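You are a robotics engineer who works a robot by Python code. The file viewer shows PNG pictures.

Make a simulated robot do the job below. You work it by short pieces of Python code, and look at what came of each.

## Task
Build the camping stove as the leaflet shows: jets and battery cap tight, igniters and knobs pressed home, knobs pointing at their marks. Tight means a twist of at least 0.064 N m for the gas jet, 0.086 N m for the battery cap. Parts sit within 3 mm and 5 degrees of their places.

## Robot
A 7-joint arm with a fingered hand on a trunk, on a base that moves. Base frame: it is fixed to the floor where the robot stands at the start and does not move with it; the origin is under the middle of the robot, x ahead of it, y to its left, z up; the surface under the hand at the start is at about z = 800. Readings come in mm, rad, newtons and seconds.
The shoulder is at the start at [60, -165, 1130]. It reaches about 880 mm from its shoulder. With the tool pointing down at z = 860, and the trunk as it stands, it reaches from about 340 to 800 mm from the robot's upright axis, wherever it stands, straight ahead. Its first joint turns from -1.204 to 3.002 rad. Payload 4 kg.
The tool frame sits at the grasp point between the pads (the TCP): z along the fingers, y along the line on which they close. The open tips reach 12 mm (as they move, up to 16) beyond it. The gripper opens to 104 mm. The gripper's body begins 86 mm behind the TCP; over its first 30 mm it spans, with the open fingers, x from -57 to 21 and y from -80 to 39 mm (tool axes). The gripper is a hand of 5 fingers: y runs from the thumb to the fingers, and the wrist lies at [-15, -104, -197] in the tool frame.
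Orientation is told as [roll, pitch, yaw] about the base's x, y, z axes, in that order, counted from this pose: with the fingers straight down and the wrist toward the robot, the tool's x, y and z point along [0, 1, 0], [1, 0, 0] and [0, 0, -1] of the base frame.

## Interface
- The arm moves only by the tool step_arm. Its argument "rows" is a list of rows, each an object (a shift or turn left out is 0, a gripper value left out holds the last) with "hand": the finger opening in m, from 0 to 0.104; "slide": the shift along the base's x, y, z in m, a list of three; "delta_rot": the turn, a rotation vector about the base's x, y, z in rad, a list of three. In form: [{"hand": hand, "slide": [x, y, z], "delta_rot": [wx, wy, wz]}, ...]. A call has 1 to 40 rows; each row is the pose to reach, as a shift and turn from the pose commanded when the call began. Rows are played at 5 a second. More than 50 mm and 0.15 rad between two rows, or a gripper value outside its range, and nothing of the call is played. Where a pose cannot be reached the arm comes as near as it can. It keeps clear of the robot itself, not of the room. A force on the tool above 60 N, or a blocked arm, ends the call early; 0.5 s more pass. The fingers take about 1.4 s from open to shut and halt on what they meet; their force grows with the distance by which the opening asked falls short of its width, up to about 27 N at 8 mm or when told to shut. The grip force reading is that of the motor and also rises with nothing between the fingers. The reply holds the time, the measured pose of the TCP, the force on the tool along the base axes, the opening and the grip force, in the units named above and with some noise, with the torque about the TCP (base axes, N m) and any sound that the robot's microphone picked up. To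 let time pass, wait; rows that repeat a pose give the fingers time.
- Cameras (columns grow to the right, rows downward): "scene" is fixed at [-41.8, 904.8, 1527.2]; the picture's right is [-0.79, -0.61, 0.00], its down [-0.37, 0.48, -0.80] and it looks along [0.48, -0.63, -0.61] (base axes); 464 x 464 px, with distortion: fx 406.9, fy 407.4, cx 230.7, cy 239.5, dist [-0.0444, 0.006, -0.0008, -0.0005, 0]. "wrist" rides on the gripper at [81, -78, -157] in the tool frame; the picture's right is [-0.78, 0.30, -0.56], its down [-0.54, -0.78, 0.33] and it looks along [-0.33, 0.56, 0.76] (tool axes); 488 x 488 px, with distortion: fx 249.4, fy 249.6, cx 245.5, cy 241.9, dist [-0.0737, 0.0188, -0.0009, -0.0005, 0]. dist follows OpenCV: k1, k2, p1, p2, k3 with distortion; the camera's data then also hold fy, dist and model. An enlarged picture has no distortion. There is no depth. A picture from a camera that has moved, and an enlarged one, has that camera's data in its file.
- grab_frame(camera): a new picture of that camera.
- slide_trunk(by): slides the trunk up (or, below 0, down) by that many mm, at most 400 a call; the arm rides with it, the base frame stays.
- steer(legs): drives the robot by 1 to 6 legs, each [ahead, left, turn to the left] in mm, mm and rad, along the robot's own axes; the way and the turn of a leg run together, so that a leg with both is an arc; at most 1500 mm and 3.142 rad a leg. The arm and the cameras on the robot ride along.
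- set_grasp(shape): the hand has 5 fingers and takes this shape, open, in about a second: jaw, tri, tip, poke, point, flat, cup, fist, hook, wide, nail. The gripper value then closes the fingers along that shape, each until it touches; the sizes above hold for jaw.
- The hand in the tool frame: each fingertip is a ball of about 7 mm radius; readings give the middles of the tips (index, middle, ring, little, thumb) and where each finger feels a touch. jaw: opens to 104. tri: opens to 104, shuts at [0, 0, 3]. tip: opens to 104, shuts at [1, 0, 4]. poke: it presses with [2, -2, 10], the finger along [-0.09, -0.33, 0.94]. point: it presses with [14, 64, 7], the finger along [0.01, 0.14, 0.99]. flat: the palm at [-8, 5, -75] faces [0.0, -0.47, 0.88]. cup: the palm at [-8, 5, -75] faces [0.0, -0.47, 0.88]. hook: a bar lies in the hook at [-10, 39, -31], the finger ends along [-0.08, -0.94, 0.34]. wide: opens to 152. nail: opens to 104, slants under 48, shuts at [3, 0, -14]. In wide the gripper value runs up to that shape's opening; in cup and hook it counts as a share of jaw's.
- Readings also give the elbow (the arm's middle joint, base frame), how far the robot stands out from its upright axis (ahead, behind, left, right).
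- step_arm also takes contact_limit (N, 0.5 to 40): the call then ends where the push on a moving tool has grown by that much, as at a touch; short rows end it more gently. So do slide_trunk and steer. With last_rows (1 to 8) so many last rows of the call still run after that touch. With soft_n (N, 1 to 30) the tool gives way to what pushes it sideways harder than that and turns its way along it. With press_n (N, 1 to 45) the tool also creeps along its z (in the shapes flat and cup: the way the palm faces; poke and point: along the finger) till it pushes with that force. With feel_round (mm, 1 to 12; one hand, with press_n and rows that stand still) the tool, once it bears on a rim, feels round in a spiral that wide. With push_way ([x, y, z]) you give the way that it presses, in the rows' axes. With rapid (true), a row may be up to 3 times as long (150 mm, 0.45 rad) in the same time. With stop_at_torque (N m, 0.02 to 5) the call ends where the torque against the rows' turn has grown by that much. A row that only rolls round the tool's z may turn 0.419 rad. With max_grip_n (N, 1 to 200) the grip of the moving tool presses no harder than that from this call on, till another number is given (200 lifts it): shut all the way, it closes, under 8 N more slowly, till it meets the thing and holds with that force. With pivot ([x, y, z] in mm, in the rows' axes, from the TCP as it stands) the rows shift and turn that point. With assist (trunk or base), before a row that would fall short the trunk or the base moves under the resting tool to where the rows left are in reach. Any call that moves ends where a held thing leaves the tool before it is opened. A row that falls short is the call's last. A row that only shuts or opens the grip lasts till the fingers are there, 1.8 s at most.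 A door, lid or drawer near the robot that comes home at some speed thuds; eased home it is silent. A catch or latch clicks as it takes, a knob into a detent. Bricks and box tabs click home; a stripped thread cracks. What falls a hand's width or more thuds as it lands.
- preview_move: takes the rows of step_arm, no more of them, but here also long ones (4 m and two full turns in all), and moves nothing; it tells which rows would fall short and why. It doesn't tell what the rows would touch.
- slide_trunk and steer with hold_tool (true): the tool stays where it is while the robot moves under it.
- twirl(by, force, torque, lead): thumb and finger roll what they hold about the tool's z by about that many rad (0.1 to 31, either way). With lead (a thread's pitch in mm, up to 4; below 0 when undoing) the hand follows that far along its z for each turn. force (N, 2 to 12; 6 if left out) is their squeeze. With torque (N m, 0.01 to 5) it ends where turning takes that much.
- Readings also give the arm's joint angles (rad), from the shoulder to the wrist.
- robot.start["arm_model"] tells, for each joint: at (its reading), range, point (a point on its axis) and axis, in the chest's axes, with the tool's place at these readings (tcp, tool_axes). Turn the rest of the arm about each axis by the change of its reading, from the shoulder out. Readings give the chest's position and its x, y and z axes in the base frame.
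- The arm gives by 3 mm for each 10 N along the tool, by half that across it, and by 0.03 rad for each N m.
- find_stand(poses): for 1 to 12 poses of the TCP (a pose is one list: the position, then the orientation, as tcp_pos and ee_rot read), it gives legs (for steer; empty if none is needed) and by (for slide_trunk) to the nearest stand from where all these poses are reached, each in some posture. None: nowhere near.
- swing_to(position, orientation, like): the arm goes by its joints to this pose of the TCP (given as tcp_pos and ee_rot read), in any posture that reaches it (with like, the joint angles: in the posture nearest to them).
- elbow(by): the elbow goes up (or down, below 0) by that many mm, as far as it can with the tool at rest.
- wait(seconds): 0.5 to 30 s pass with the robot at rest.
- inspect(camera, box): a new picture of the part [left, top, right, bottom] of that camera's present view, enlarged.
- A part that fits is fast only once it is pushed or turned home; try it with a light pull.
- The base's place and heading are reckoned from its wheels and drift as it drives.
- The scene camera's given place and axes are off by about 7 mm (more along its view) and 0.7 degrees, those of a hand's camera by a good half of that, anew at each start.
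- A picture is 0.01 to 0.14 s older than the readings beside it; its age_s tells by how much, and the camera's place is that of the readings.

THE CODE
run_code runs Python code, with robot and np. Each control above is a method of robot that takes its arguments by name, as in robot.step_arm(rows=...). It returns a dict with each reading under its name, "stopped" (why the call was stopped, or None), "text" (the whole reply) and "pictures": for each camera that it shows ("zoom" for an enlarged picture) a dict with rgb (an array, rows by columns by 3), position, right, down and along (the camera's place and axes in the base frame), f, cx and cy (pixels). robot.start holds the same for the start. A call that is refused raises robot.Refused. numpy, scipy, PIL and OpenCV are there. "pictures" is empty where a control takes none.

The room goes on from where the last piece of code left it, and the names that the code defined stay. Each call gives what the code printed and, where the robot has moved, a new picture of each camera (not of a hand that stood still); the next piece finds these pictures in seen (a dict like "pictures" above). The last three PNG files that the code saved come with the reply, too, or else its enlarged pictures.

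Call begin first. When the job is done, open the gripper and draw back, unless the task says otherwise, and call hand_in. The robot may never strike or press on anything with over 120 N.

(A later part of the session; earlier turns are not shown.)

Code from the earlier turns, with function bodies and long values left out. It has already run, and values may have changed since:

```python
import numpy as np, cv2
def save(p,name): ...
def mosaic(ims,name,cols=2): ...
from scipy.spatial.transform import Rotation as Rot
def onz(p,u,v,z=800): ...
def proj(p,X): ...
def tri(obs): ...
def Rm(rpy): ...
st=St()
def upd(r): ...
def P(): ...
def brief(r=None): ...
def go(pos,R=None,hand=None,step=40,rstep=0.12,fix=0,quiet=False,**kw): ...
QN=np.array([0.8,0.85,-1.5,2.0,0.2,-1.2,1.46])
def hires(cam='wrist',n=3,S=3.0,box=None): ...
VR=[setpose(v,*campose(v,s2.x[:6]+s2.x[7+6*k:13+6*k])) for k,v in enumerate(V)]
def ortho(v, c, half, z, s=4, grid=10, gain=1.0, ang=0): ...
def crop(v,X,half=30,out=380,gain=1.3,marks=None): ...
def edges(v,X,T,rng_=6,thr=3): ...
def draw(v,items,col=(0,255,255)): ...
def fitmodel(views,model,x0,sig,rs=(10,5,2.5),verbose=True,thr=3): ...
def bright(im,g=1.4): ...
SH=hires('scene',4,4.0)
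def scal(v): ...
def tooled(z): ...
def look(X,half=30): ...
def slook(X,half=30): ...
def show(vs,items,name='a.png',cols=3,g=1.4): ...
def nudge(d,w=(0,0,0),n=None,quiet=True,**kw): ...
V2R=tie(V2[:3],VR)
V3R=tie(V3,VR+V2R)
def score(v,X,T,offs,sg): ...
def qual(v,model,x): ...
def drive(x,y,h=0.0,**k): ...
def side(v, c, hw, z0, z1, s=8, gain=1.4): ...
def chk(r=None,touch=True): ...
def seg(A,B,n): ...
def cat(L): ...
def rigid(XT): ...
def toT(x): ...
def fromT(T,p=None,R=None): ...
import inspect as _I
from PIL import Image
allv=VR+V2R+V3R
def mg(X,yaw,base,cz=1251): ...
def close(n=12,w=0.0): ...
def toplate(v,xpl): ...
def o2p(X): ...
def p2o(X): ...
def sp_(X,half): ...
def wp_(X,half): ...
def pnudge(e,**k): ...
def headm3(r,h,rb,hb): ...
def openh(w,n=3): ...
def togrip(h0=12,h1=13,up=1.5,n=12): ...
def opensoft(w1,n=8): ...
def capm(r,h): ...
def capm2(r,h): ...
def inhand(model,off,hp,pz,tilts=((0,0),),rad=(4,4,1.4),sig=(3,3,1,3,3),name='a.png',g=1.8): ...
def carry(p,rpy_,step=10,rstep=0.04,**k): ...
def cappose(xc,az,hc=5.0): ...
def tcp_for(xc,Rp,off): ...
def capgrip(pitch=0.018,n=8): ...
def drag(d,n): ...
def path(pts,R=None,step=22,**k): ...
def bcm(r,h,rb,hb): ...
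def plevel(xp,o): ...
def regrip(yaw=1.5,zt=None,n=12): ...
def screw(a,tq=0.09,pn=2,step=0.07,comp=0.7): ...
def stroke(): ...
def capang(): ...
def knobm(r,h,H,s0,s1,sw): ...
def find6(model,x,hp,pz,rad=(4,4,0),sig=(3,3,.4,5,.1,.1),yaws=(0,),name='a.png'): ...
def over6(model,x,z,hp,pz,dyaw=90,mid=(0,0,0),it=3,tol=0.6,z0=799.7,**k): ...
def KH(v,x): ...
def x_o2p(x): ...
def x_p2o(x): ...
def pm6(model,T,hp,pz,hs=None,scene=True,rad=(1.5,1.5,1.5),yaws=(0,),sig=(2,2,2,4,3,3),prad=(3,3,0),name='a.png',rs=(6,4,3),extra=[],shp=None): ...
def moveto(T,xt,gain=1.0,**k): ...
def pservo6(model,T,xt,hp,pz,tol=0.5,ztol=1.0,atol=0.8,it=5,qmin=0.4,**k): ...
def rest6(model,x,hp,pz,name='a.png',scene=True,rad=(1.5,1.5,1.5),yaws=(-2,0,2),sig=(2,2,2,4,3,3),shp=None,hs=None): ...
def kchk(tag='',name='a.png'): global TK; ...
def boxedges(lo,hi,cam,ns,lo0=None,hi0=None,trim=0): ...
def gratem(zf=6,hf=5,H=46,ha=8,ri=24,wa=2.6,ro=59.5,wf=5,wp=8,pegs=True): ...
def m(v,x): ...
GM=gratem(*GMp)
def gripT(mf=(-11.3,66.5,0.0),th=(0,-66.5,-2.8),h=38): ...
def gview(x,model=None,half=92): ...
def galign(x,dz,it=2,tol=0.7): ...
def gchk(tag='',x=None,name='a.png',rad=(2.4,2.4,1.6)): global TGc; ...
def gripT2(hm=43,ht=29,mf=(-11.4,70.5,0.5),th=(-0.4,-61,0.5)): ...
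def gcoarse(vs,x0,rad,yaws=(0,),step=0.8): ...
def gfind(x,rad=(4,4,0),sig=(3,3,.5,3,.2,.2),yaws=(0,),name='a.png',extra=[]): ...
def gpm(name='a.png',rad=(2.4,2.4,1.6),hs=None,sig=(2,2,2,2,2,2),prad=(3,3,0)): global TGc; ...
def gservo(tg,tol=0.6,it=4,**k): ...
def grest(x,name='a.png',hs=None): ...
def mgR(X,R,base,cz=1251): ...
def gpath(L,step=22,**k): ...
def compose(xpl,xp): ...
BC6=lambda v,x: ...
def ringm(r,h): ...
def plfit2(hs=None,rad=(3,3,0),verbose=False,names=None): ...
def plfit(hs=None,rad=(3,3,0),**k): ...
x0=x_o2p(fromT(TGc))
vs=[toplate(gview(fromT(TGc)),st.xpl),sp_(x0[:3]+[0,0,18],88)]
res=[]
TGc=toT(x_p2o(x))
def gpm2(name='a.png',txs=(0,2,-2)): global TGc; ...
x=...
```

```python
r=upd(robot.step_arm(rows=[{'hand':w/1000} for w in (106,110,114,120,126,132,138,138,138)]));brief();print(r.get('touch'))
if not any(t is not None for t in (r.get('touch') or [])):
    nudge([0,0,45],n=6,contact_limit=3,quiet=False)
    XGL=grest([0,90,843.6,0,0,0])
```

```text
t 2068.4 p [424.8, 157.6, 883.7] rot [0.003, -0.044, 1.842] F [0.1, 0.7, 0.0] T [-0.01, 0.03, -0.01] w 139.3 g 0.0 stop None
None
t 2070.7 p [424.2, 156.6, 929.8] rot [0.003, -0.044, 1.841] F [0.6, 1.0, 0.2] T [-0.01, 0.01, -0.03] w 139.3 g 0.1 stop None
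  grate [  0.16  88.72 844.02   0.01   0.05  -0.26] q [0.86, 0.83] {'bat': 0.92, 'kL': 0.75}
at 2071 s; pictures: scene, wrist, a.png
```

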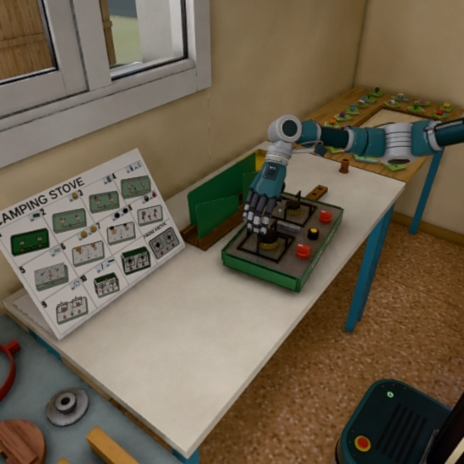

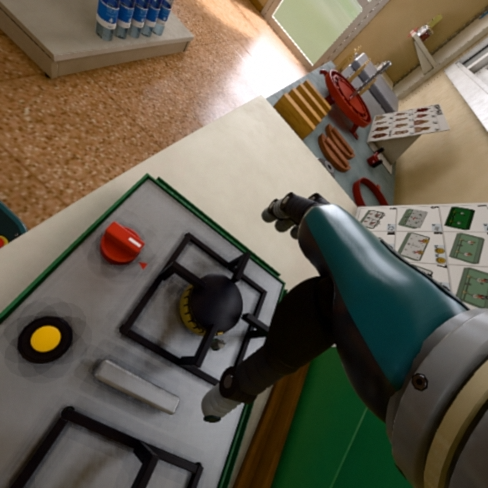

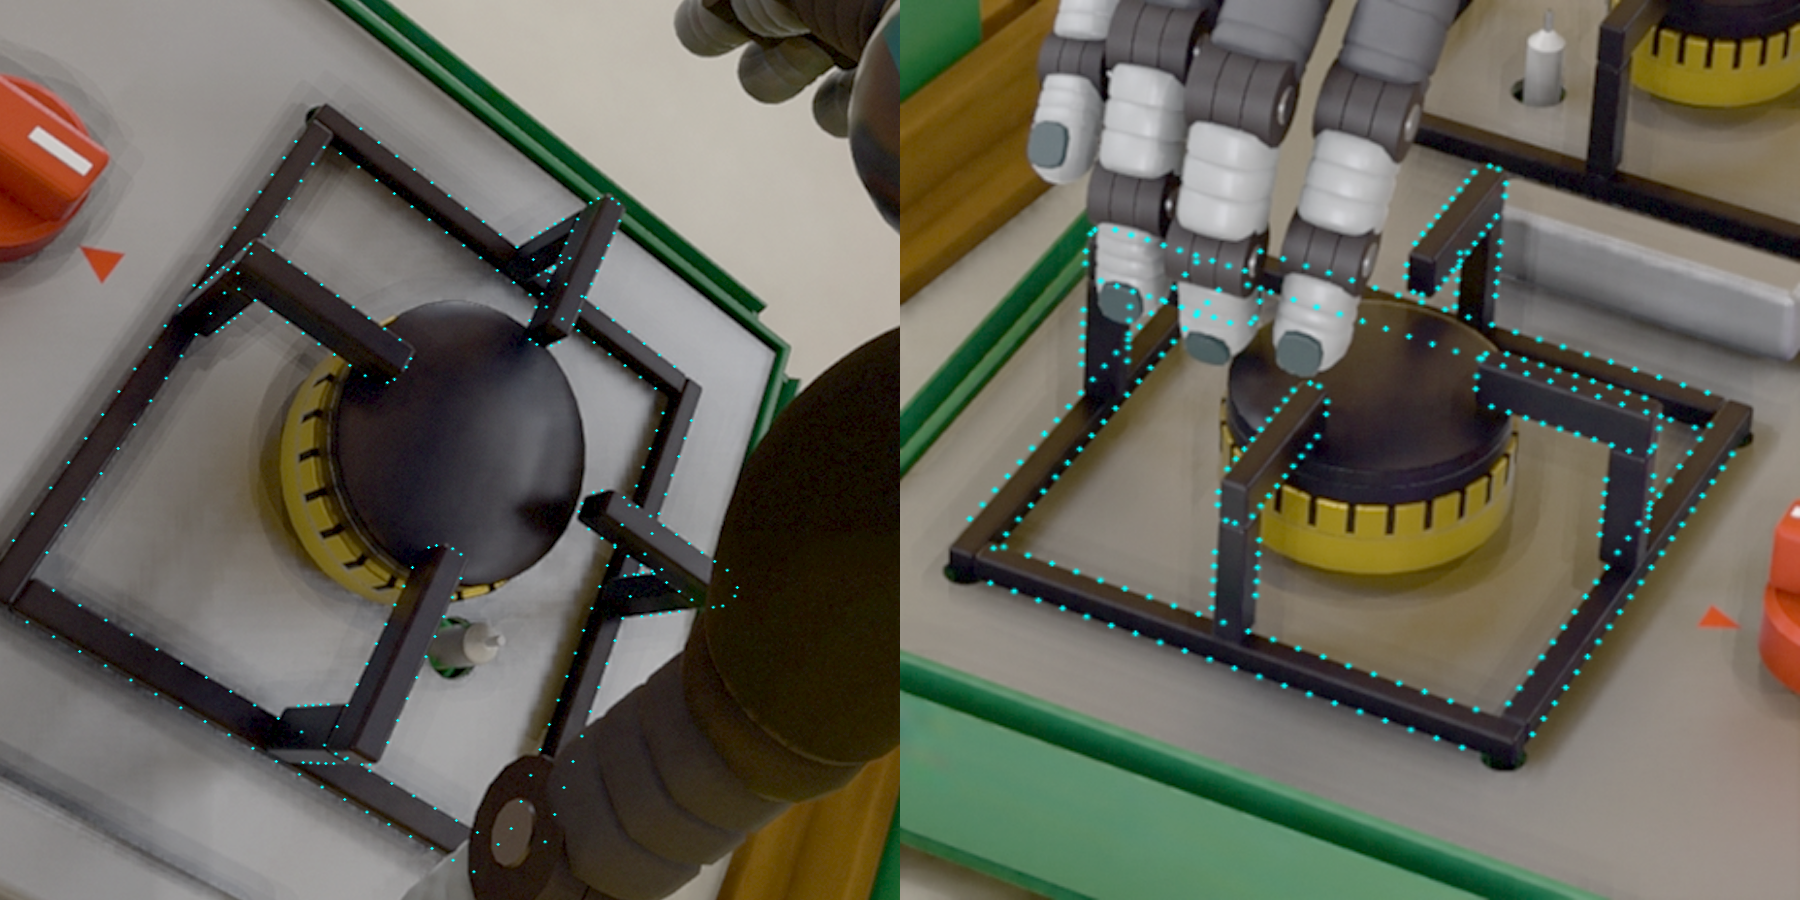

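```python
go(P()+[0,0,110]);upd(robot.set_grasp(shape='jaw'))
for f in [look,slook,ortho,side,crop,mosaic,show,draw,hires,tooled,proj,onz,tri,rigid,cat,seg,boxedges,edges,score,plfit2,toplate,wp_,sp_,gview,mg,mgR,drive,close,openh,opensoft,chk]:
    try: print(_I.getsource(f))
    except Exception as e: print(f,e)
z1=robot.inspect(camera='scene',box=[45,225,185,335])['pictures']['zoom']
z2=robot.inspect(camera='scene',box=[170,140,300,270])['pictures']['zoom']
save(z1['rgb'],'a.png');save(bright(z2['rgb'],1.6),'b.png')
```

```text
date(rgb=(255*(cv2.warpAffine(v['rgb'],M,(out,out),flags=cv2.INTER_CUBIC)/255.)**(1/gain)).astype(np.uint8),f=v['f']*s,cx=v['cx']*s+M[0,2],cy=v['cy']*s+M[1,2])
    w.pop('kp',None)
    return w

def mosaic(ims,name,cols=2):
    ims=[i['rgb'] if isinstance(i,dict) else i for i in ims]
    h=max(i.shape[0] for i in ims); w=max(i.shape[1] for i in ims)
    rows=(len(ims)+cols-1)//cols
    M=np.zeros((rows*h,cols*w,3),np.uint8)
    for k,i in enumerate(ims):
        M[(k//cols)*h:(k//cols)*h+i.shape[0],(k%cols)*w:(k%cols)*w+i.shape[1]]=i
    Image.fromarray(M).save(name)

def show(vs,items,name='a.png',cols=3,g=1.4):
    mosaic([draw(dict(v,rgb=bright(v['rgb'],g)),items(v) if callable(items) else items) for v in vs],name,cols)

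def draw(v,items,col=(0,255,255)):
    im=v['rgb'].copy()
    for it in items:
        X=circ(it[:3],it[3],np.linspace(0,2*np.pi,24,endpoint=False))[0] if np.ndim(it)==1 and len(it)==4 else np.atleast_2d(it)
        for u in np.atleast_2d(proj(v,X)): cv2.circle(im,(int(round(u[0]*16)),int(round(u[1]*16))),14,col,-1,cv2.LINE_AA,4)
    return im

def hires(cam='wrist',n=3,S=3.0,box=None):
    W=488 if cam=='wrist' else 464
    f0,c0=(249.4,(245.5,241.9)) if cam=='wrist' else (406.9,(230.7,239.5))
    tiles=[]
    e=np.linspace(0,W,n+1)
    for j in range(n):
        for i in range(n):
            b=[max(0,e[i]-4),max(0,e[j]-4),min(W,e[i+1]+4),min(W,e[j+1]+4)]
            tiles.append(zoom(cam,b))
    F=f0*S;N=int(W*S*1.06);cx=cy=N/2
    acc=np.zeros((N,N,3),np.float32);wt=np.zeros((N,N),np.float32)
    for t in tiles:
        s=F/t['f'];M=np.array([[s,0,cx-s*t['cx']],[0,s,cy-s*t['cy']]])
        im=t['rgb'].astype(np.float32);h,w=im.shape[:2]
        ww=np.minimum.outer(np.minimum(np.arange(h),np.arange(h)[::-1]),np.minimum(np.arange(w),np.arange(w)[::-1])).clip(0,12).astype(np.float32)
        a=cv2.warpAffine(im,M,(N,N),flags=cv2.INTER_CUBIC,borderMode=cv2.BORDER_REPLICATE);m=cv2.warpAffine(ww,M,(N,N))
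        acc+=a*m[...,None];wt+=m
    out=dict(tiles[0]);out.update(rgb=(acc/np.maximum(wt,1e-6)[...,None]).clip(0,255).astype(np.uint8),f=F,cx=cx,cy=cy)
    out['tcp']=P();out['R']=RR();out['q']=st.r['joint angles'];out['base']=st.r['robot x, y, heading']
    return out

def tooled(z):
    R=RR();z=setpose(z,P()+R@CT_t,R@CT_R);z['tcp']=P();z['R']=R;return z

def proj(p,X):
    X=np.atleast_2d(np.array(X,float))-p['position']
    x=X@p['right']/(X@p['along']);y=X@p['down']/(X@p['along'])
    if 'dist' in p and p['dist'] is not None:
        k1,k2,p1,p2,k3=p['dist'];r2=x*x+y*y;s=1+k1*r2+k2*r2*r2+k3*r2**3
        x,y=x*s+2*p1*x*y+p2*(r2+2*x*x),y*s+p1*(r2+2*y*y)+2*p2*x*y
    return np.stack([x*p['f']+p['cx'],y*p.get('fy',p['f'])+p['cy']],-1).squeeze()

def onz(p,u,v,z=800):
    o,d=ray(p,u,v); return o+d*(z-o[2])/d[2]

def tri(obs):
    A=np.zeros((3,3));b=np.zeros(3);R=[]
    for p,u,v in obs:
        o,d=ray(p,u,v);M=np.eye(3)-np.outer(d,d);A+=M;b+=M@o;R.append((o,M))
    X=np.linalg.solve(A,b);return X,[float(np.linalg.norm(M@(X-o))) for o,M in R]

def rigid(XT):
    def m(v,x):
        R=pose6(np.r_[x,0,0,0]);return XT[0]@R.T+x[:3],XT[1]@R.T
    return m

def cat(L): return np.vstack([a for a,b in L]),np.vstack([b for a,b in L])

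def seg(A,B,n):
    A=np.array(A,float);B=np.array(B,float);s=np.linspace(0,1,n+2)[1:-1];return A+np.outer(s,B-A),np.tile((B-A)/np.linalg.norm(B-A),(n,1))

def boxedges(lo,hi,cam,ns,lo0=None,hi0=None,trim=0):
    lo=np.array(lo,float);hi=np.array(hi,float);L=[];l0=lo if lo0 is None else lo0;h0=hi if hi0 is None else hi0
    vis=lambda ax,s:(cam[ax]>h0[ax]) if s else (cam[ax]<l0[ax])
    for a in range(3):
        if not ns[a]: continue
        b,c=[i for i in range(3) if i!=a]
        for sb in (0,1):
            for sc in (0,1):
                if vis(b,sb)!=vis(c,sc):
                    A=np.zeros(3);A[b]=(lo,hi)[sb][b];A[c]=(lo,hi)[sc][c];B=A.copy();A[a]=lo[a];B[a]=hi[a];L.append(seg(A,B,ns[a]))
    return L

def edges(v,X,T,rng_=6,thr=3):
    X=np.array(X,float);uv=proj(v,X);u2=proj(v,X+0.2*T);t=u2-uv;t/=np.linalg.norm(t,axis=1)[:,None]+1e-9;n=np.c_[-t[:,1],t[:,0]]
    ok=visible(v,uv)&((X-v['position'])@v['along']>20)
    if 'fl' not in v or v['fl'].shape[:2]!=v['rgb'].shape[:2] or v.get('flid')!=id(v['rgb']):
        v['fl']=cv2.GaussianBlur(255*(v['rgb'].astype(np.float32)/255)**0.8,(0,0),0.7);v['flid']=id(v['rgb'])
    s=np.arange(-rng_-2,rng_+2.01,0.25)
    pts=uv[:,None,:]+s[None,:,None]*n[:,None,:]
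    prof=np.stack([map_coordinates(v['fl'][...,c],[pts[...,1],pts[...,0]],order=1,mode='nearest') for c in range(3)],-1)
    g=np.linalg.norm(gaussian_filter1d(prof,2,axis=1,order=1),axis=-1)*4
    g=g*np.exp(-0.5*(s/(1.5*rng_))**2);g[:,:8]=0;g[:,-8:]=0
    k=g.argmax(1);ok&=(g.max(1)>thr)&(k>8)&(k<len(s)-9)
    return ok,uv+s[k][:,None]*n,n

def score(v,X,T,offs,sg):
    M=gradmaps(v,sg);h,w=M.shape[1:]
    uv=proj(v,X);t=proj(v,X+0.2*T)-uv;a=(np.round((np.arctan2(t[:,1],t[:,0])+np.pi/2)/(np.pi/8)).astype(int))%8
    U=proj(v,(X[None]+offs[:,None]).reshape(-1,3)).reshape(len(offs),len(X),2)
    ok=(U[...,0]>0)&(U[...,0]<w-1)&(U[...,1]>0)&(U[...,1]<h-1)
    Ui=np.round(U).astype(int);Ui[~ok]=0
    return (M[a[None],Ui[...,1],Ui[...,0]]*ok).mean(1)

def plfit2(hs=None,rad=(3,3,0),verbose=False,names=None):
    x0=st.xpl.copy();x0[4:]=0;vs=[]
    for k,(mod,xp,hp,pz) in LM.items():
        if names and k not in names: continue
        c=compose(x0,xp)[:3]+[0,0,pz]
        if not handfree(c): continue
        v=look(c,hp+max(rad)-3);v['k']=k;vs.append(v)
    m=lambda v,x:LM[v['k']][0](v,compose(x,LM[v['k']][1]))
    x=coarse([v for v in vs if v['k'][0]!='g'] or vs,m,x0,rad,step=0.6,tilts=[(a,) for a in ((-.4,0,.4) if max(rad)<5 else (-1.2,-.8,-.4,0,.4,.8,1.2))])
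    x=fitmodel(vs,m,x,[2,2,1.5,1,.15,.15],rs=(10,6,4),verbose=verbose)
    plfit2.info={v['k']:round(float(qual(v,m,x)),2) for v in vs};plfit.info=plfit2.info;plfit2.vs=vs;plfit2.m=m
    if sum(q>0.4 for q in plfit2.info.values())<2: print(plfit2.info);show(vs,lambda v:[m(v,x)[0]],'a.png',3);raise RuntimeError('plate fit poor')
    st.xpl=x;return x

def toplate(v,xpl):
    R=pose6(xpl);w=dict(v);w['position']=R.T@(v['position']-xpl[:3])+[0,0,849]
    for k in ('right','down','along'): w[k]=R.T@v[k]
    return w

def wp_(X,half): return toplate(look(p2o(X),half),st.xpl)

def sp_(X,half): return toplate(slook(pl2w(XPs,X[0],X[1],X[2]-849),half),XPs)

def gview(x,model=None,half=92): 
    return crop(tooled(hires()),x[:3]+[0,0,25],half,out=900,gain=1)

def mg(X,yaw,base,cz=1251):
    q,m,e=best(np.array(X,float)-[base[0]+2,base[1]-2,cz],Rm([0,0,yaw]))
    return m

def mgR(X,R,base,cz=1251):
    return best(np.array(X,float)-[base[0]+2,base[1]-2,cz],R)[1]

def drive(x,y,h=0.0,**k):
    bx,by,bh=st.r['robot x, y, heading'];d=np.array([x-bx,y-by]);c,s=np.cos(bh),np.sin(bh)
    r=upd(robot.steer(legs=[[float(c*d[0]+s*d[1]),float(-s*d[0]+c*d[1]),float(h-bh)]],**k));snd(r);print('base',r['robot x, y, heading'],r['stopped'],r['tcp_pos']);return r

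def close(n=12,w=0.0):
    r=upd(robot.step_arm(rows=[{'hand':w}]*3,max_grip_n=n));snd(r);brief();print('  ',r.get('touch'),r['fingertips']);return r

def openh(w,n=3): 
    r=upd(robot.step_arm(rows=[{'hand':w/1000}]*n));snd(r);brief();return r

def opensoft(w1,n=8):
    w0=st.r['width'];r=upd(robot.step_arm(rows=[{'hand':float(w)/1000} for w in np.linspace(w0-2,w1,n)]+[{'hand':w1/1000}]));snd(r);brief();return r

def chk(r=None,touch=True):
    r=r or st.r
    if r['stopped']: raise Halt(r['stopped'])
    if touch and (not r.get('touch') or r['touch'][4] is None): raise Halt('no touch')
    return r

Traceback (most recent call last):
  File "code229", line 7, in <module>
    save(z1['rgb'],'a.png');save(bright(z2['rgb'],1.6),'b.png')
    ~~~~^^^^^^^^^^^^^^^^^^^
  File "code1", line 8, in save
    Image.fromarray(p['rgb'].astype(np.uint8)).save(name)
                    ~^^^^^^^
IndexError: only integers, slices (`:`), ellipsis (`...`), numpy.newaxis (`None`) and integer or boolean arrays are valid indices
at 2074 s; pictures: scene, wrist, 4585_zoom.png, 4586_zoom.png
```

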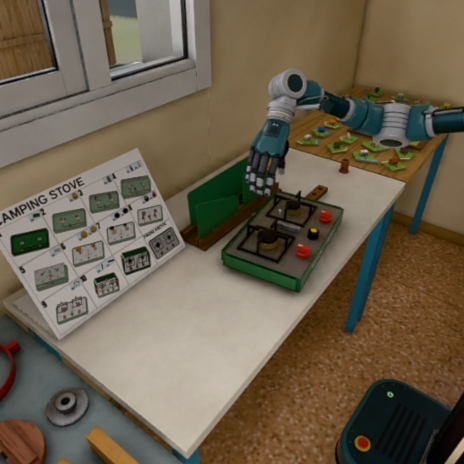

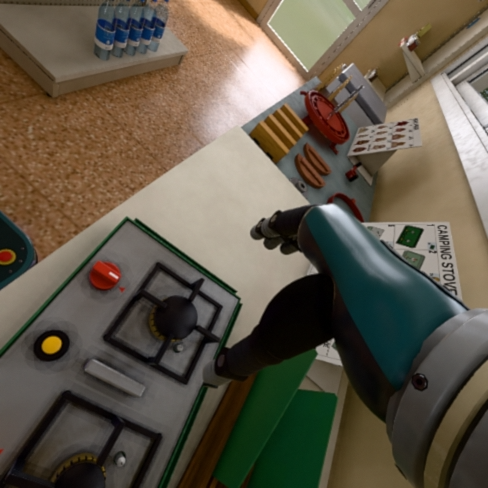

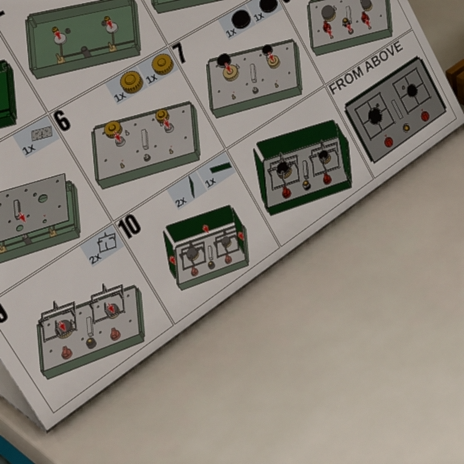

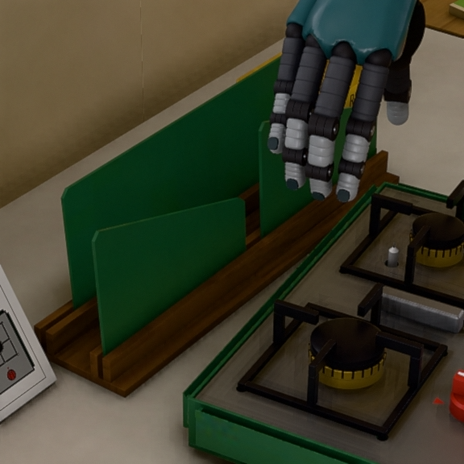

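```python
print(QN)
am=robot.start['arm_model'];print(am)
def Rty(yaw,tilt):  # tilt about tool y
    return Rm([0,0,yaw])@Rot.from_rotvec([0,tilt,0]).as_matrix()
import time
t0=time.time()
for nm,X,yaw in [('pick0',(599,134,905),0),('pickpi',(599,134,905),np.pi),('put-',(381,241,905),-1.42),('put+',(381,241,905),1.72)]:
    for tilt in (-0.4,0,0.4):
        print(nm,tilt,'z_tool',Rty(yaw,tilt)[:,2])
        for bx in (-200,-100,0,100,190):
            print('   ',bx,' '.join('%5.2f'%mgR(X,Rty(yaw,tilt),(bx,by)) for by in range(-200,801,100)))
print(time.time()-t0)
```

```text
[ 0.8   0.85 -1.5   2.    0.2  -1.2   1.46]
{'at': [-0.10542, 2.22023, 0.44628, 2.08148, 1.81776, -1.00828, 0.81716], 'range': [[-1.15192, 2.96706], [-0.40143, 2.56563], [-2.56563, 2.56563], [0.03491, 2.51327], [-2.86234, 2.86234], [-2.00713, 2.00713], [-3.00197, 3.00197]], 'point': [[58.4, -91.5, 0.3], [58.4, -161.5, 0.5], [64.8, -242.5, 62.1], [98.4, -426.4, 210.8], [188.8, -374.5, 215.6], [359.2, -240.3, 198.4], [392.4, -240.5, 154.5]], 'axis': [[0.0, -1.0, 0.0031], [-0.9946, 0.0003, 0.1038], [0.0628, -0.7945, 0.604], [-0.3548, 0.5479, 0.7576], [0.7831, 0.6168, -0.0793], [0.582, -0.6819, 0.443], [0.603, -0.0037, -0.7977]], 'slides': [False, False, False, False, False, False, False], 'tcp': [463.9, -226.3, 1.2], 'tool_axes': [[-0.0004, 1.0, -0.0049], [1.0, 0.0004, 0.0015], [0.0015, -0.0049, -1.0]]}
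pick0 -0.4 z_tool [ 0.   -0.39 -0.92]
    -200 -1.00 -1.00 -1.00 -1.00 -1.00  0.32  0.36 -1.00 -1.00 -1.00 -1.00
    -100 -1.00 -1.00 -1.00  0.38  0.66  0.77  0.90  1.06  0.91  0.41 -1.00
    0 -1.00 -1.00  0.26  0.42  0.47  0.58  0.75  0.89  1.06  1.13  0.62
    100 -1.00  0.01  0.24  0.26  0.30  0.42  0.45  0.53  0.71  0.97  1.12
    190 -1.00  0.02  0.17  0.19  0.13  0.18  0.17  0.27  0.46  0.74  0.89
pick0 0 z_tool [ 0.  0. -1.]
    -200 -1.00 -1.00 -1.00 -1.00  0.32  0.43 -1.00 -1.00 -1.00 -1.00 -1.00
    -100 -1.00 -1.00  0.31  0.60  0.84  1.03  1.16  0.98  0.61 -1.00 -1.00
    0 -1.00  0.19  0.50  0.68  0.78  0.79  0.85  1.00  1.22  0.79 -1.00
    100 -1.00  0.27  0.44  0.49  0.46  0.42  0.49  0.65  0.89  1.00  0.66
    190 -1.00  0.26  0.26  0.31  0.18  0.15  0.22  0.40  0.66  0.78  0.38
pick0 0.4 z_tool [ 0.    0.39 -0.92]
    -200 -1.00 -1.00 -1.00 -1.00  0.32 -1.00 -1.00 -1.00 -1.00 -1.00 -1.00
    -100 -1.00  0.20  0.51  0.76  0.97  1.13  1.00  0.68 -1.00 -1.00 -1.00
    0  0.08  0.41  0.68  0.87  0.82  0.86  0.99  1.01  0.83 -1.00 -1.00
    100  0.19  0.47  0.66  0.51  0.46  0.50  0.63  0.86  0.56  0.55 -1.00
    190  0.19  0.48  0.41  0.25  0.18  0.23  0.38  0.62  0.32  0.08 -1.00
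pickpi -0.4 z_tool [ 0.    0.39 -0.92]
    -200 -1.00 -1.00 -1.00 -1.00 -1.00 -1.00 -1.00 -1.00 -1.00 -1.00 -1.00
    -100 -1.00 -1.00 -1.00 -1.00 -1.00 -1.00 -1.00 -1.00 -1.00 -1.00 -1.00
    0 -1.00 -1.00 -1.00 -1.00 -1.00 -1.00 -1.00 -1.00 -1.00 -1.00 -1.00
    100 -1.00 -1.00 -1.00 -1.00 -1.00 -1.00 -1.00  0.03 -1.00 -1.00 -1.00
    190 -1.00 -1.00 -1.00 -1.00 -1.00 -1.00 -1.00 -1.00  0.09 -1.00 -1.00
pickpi 0 z_tool [ 0.  0. -1.]
    -200 -1.00 -1.00 -1.00 -1.00 -1.00 -1.00 -1.00 -1.00 -1.00 -1.00 -1.00
    -100 -1.00 -1.00 -1.00 -1.00 -1.00 -1.00 -1.00 -1.00 -1.00 -1.00 -1.00
    0 -1.00 -1.00 -1.00 -1.00 -1.00 -1.00 -1.00 -1.00 -1.00 -1.00 -1.00
    100 -1.00 -1.00 -1.00 -1.00 -1.00 -1.00 -1.00 -1.00 -1.00 -1.00 -1.00
    190 -1.00 -1.00 -1.00 -1.00 -1.00 -1.00 -1.00 -1.00 -1.00  0.07 -1.00
pickpi 0.4 z_tool [-0.   -0.39 -0.92]
    -200 -1.00 -1.00 -1.00 -1.00 -1.00 -1.00 -1.00 -1.00 -1.00 -1.00 -1.00
    -100 -1.00 -1.00 -1.00 -1.00 -1.00 -1.00 -1.00 -1.00 -1.00 -1.00 -1.00
    0 -1.00 -1.00 -1.00 -1.00 -1.00 -1.00 -1.00 -1.00 -1.00 -1.00 -1.00
    100 -1.00 -1.00 -1.00 -1.00 -1.00 -1.00 -1.00 -1.00 -1.00  0.02 -1.00
    190 -1.00 -1.00 -1.00 -1.00 -1.00 -1.00 -1.00 -1.00 -1.00 -1.00  0.10
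put- -0.4 z_tool [-0.38 -0.06 -0.92]
    -200 -1.00 -1.00 -1.00 -1.00 -1.00  0.08  0.15  0.17  0.21  0.31  0.39
    -100 -1.00 -1.00 -1.00 -1.00  0.13  0.21  0.22  0.20  0.17  0.23  0.37
    0 -1.00 -1.00 -1.00  0.07  0.22  0.23  0.26  0.17  0.10  0.18  0.36
    100 -1.00 -1.00 -1.00 -1.00 -1.00 -1.00  0.02  0.11  0.03  0.24  0.49
    190 -1.00 -1.00 -1.00 -1.00 -1.00 -1.00 -1.00 -1.00  0.03  0.19  0.44
put- 0 z_tool [ 0.  0. -1.]
    -200 -1.00 -1.00 -1.00 -1.00  0.09  0.15  0.17  0.22  0.32  0.48  0.66
    -100 -1.00 -1.00 -1.00  0.10  0.10  0.14  0.16  0.14  0.25  0.44  0.65
    0 -1.00 -1.00 -1.00 -1.00 -1.00 -1.00  0.00  0.06  0.22  0.47  0.70
    100 -1.00 -1.00 -1.00 -1.00 -1.00 -1.00 -1.00 -1.00  0.06  0.23  0.48
    190 -1.00 -1.00 -1.00 -1.00 -1.00  0.06 -1.00 -1.00 -1.00  0.07  0.35
put- 0.4 z_tool [ 0.38  0.06 -0.92]
    -200 -1.00 -1.00 -1.00  0.04 -1.00  0.00  0.09  0.27  0.49  0.74  0.99
    -100 -1.00 -1.00 -1.00 -1.00  0.04  0.09 -1.00  0.16  0.45  0.60  0.80
    0 -1.00 -1.00 -1.00 -1.00  0.06  0.17  0.10  0.07  0.17  0.34  0.53
    100 -1.00 -1.00 -1.00 -1.00  0.08  0.13 -1.00 -1.00 -1.00  0.16  0.43
    190 -1.00 -1.00 -1.00 -1.00  0.17  0.06 -1.00 -1.00 -1.00  0.09  0.31
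put+ -0.4 z_tool [ 0.39  0.06 -0.92]
    -200 -1.00  0.07  0.42  0.70  0.06  0.13  0.38  0.61  0.72  0.53 -1.00
    -100 -1.00  0.22  0.52  0.74  0.61 -1.00  0.10  0.62  0.66  0.67  0.39
    0 -1.00  0.25  0.54  0.44  0.29  0.25  0.31  0.47  0.50  0.36  0.29
    100 -1.00  0.20  0.46  0.20  0.03 -1.00  0.05  0.24  0.50  0.64  0.76
    190 -1.00  0.14  0.34  0.07 -1.00 -1.00 -1.00  0.11  0.39  0.55  0.68
put+ 0 z_tool [ 0.  0. -1.]
    -200 -1.00 -1.00  0.17  0.51  0.76  0.81  0.72  0.59  0.40 -1.00 -1.00
    -100 -1.00  0.08  0.42  0.70  0.90  0.85  0.89  0.78  0.61  0.40 -1.00
    0 -1.00  0.20  0.50  0.67  0.53  0.48  0.52  0.66  0.68  0.58  0.32
    100 -1.00  0.21  0.50  0.39  0.22  0.16  0.22  0.37  0.61  0.59  0.48
    190 -1.00  0.16  0.43  0.19  0.00 -1.00 -1.00  0.17  0.43  0.59  0.54
put+ 0.4 z_tool [-0.39 -0.06 -0.92]
    -200 -1.00 -1.00 -1.00 -1.00  0.27  0.36  0.26 -1.00 -1.00 -1.00 -1.00
    -100 -1.00 -1.00  0.20  0.52  0.66  0.60  0.51  0.39  0.24 -1.00 -1.00
    0 -1.00  0.07  0.41  0.69  0.84  0.78  0.68  0.56  0.41  0.24 -1.00
    100 -1.00  0.17  0.47  0.65  0.49  0.43  0.46  0.59  0.55  0.38  0.19
    190 -1.00  0.17  0.46  0.41  0.23  0.16  0.20  0.35  0.58  0.51  0.32
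23.98029923439026
at 2074 s; pictures: none, as the robot has not moved
```

```python
Hc=tooled(hires())
im=ortho(Hc,(0,900),(900,1100),0,s=0.5,grid=200)
Image.fromarray(im).save('a.png')
Image.fromarray(bright(Hc['rgb'],1.4)).resize((1000,1000)).save('b.png')
print(len(VR),len(V2R),len(V3R),len(allv),type(SH))
mosaic([cv2.resize(bright(v['rgb'],1.5),(380,380)) for v in list(VR)+list(V2R)+list(V3R)],'c.png',5)
```

```text
9 3 5 17 <class 'dict'>
at 2074 s; pictures: a.png, b.png, c.png
```

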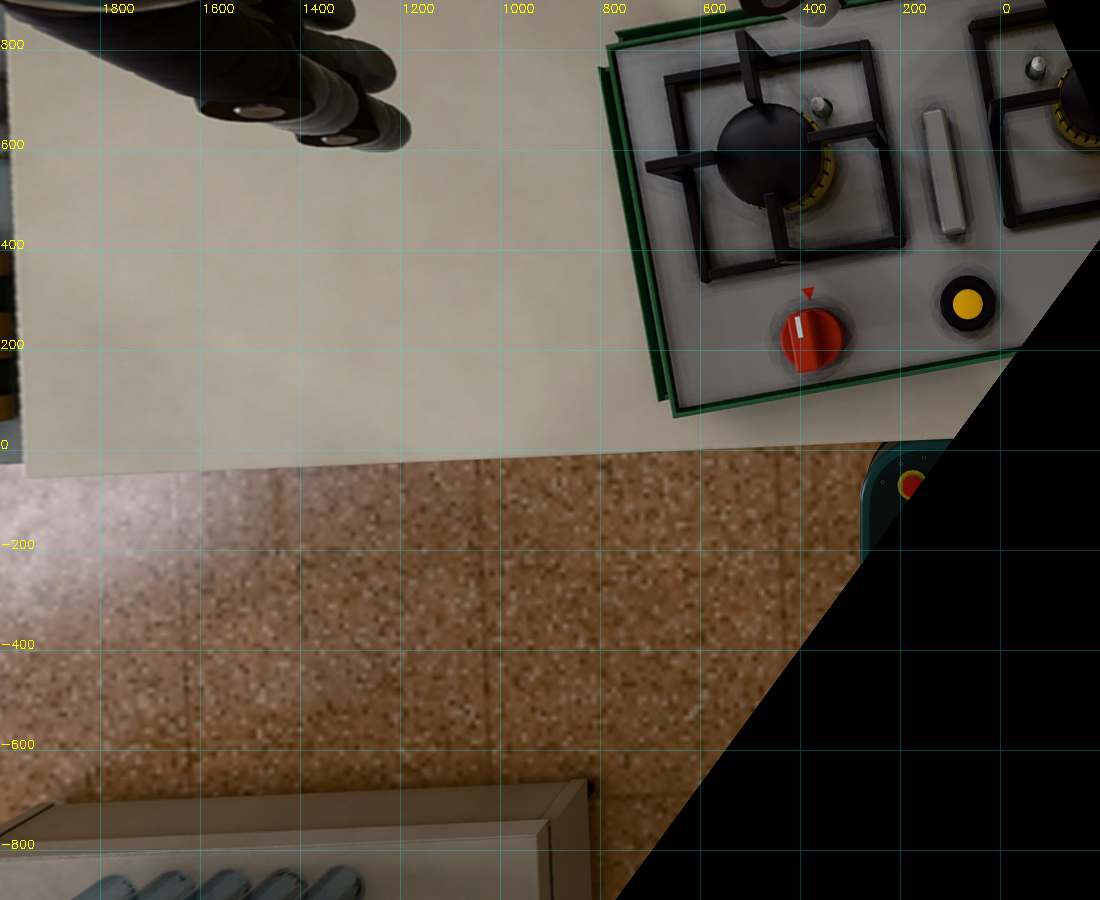

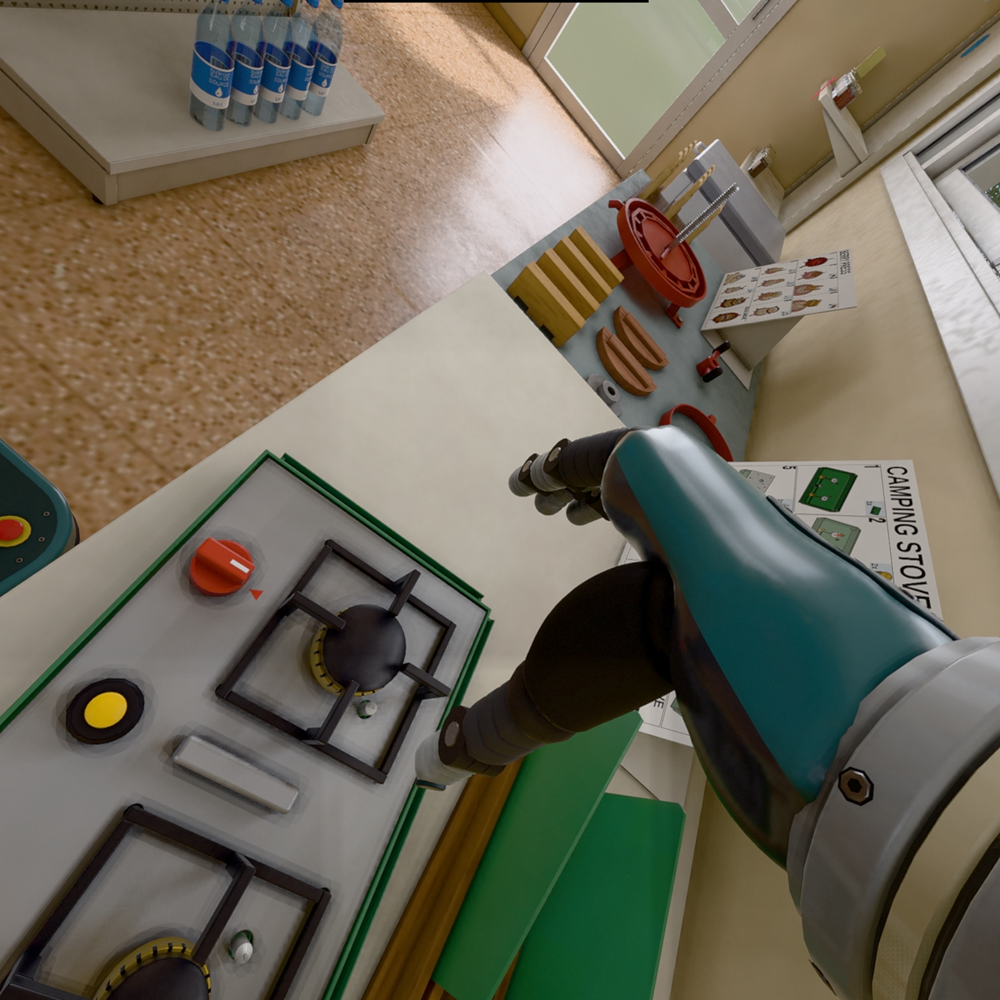

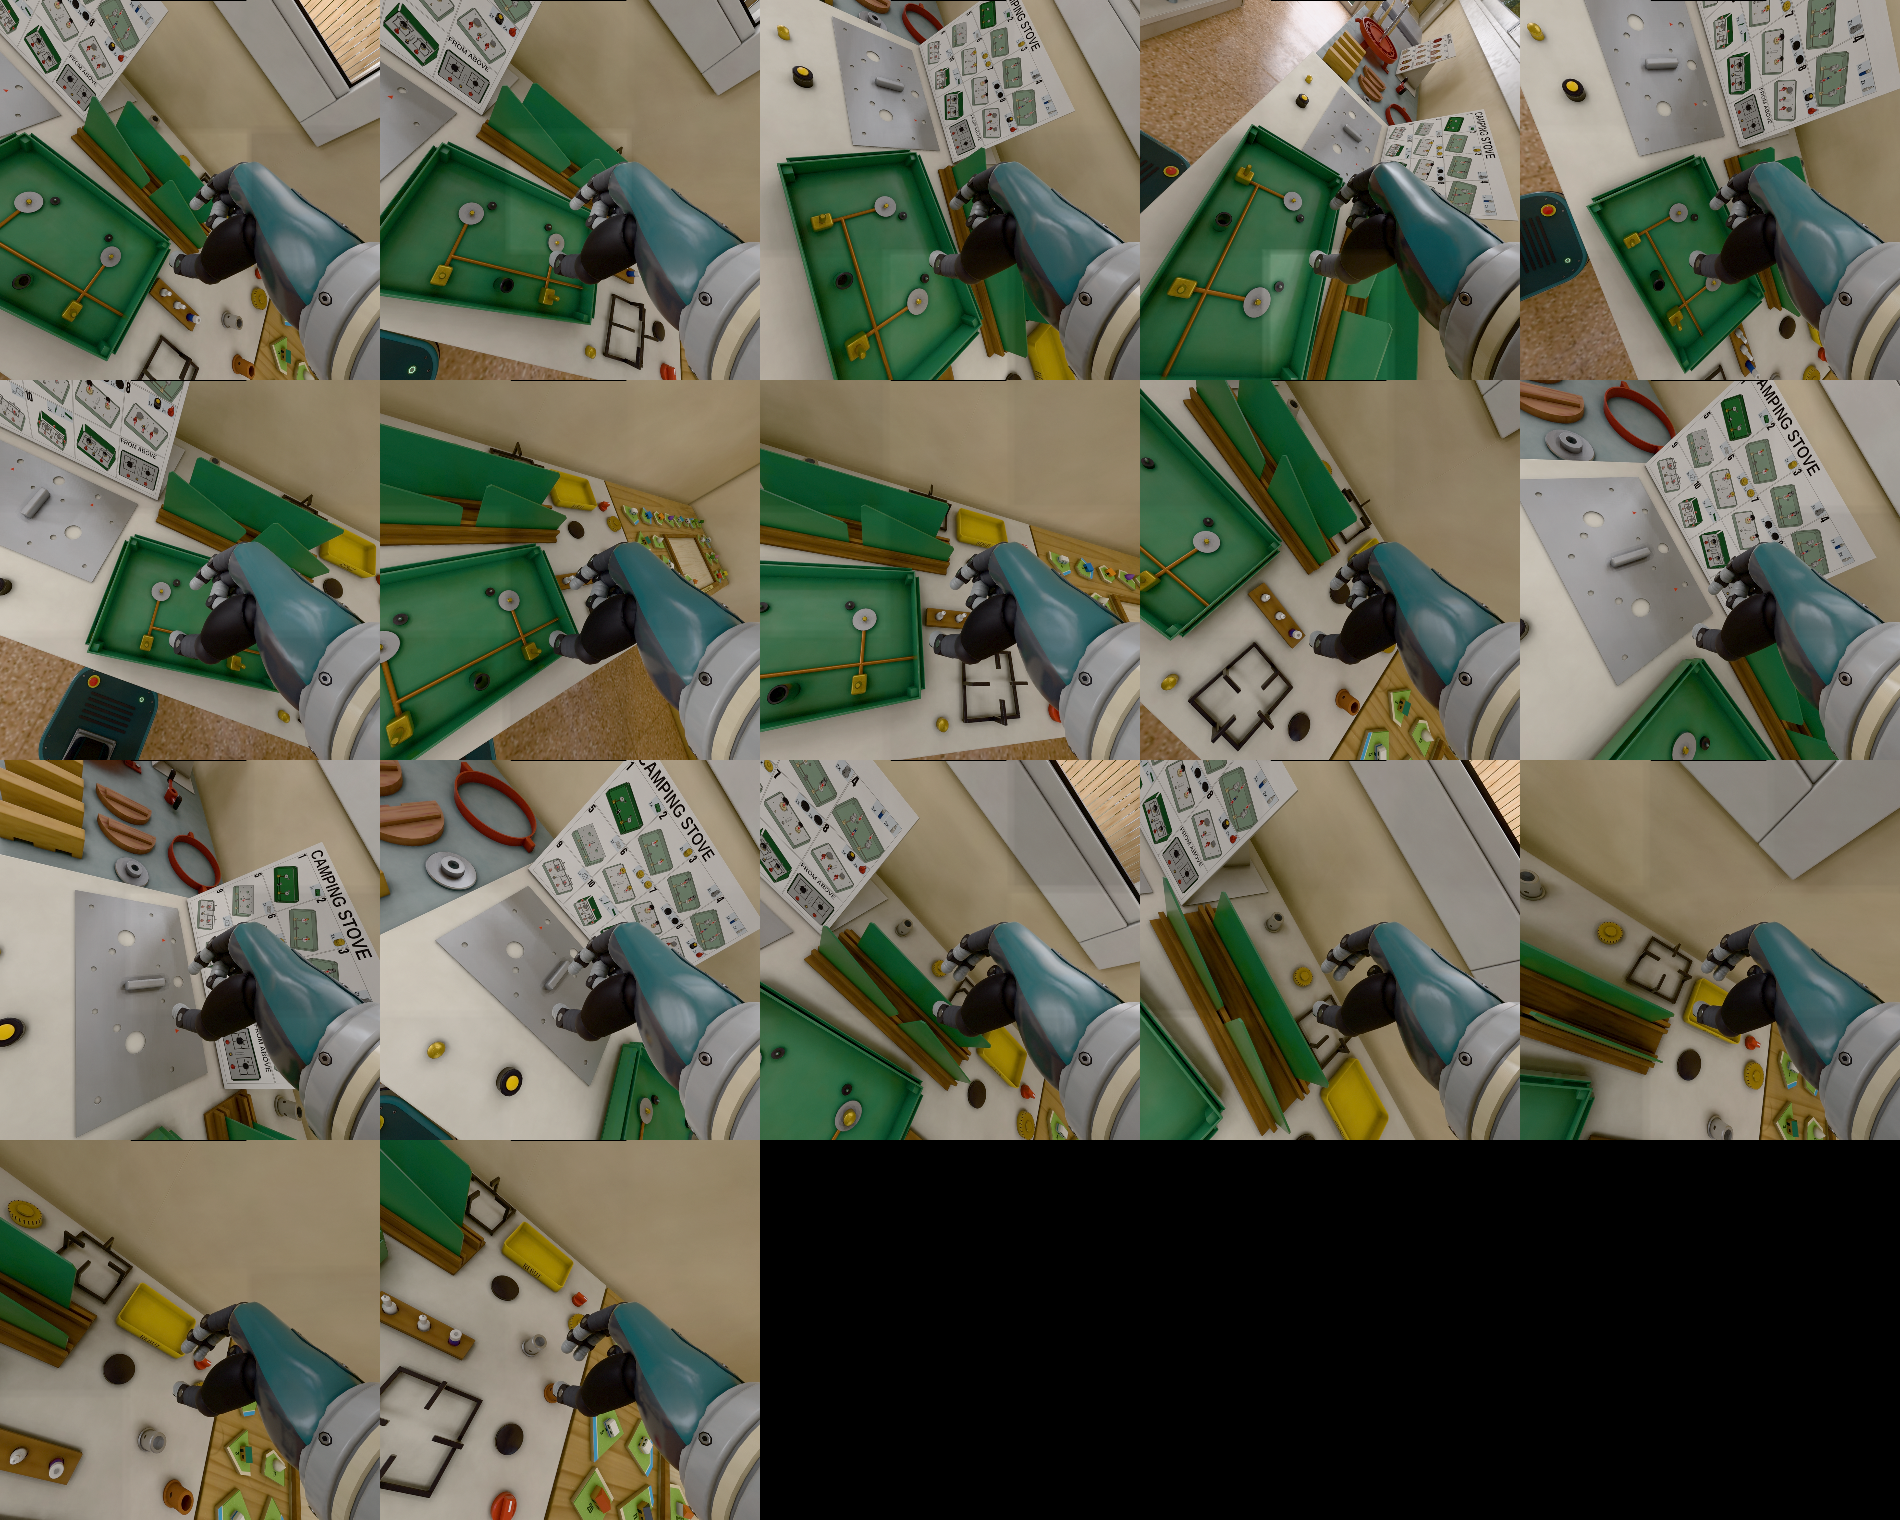

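```python
def plane(v,o,e1,e2,a0,a1,b0,b1,s=4,grid=10,gain=1.5,flip=False):
    # picture of the plane o+a*e1+b*e2 ; a to the right, b up
    o,e1,e2=[np.array(k,float) for k in (o,e1,e2)]
    Hh,Ww=int((b1-b0)*s),int((a1-a0)*s);jj,ii=np.meshgrid(np.arange(Ww),np.arange(Hh))
    X=o+(a0+jj/s)[...,None]*e1+(b1-ii/s)[...,None]*e2;uv=proj(v,X.reshape(-1,3)).reshape(Hh,Ww,2).astype(np.float32)
    im=bright(cv2.remap(v['rgb'],uv[...,0],uv[...,1],cv2.INTER_CUBIC),gain).copy();ov=im.copy()
    if grid:
        for b in np.arange(np.ceil(b0/grid)*grid,b1,grid):
            i=int(round((b1-b)*s));cv2.line(ov,(0,i),(Ww,i),(0,255,255),1)
            for q in (im,ov): cv2.putText(q,'%d'%b,(0,i-2),0,0.4,(255,255,0),1)
        for a in np.arange(np.ceil(a0/grid)*grid,a1,grid):
            j=int(round((a-a0)*s));cv2.line(ov,(j,0),(j,Hh),(0,255,255),1)
            for q in (im,ov): cv2.putText(q,'%d'%a,(j+1,11),0,0.35,(255,255,0),1)
    return cv2.addWeighted(im,0.78,ov,0.22,0)
mosaic([plane(VR[i],(599,0,0),(0,1,0),(0,0,1),-200,260,800,950,s=4) for i in (5,7)]+[plane(scal(hires('scene')),(599,0,0),(0,1,0),(0,0,1),-200,260,800,950,s=4)],'a.png',1)
print([VR[i]['position'] for i in (5,7)])
```

```text
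[array([ 352.28,  152.3 , 1202.04]), array([ 363.37,  -55.81, 1187.91])]
at 2074 s; pictures: a.png
```

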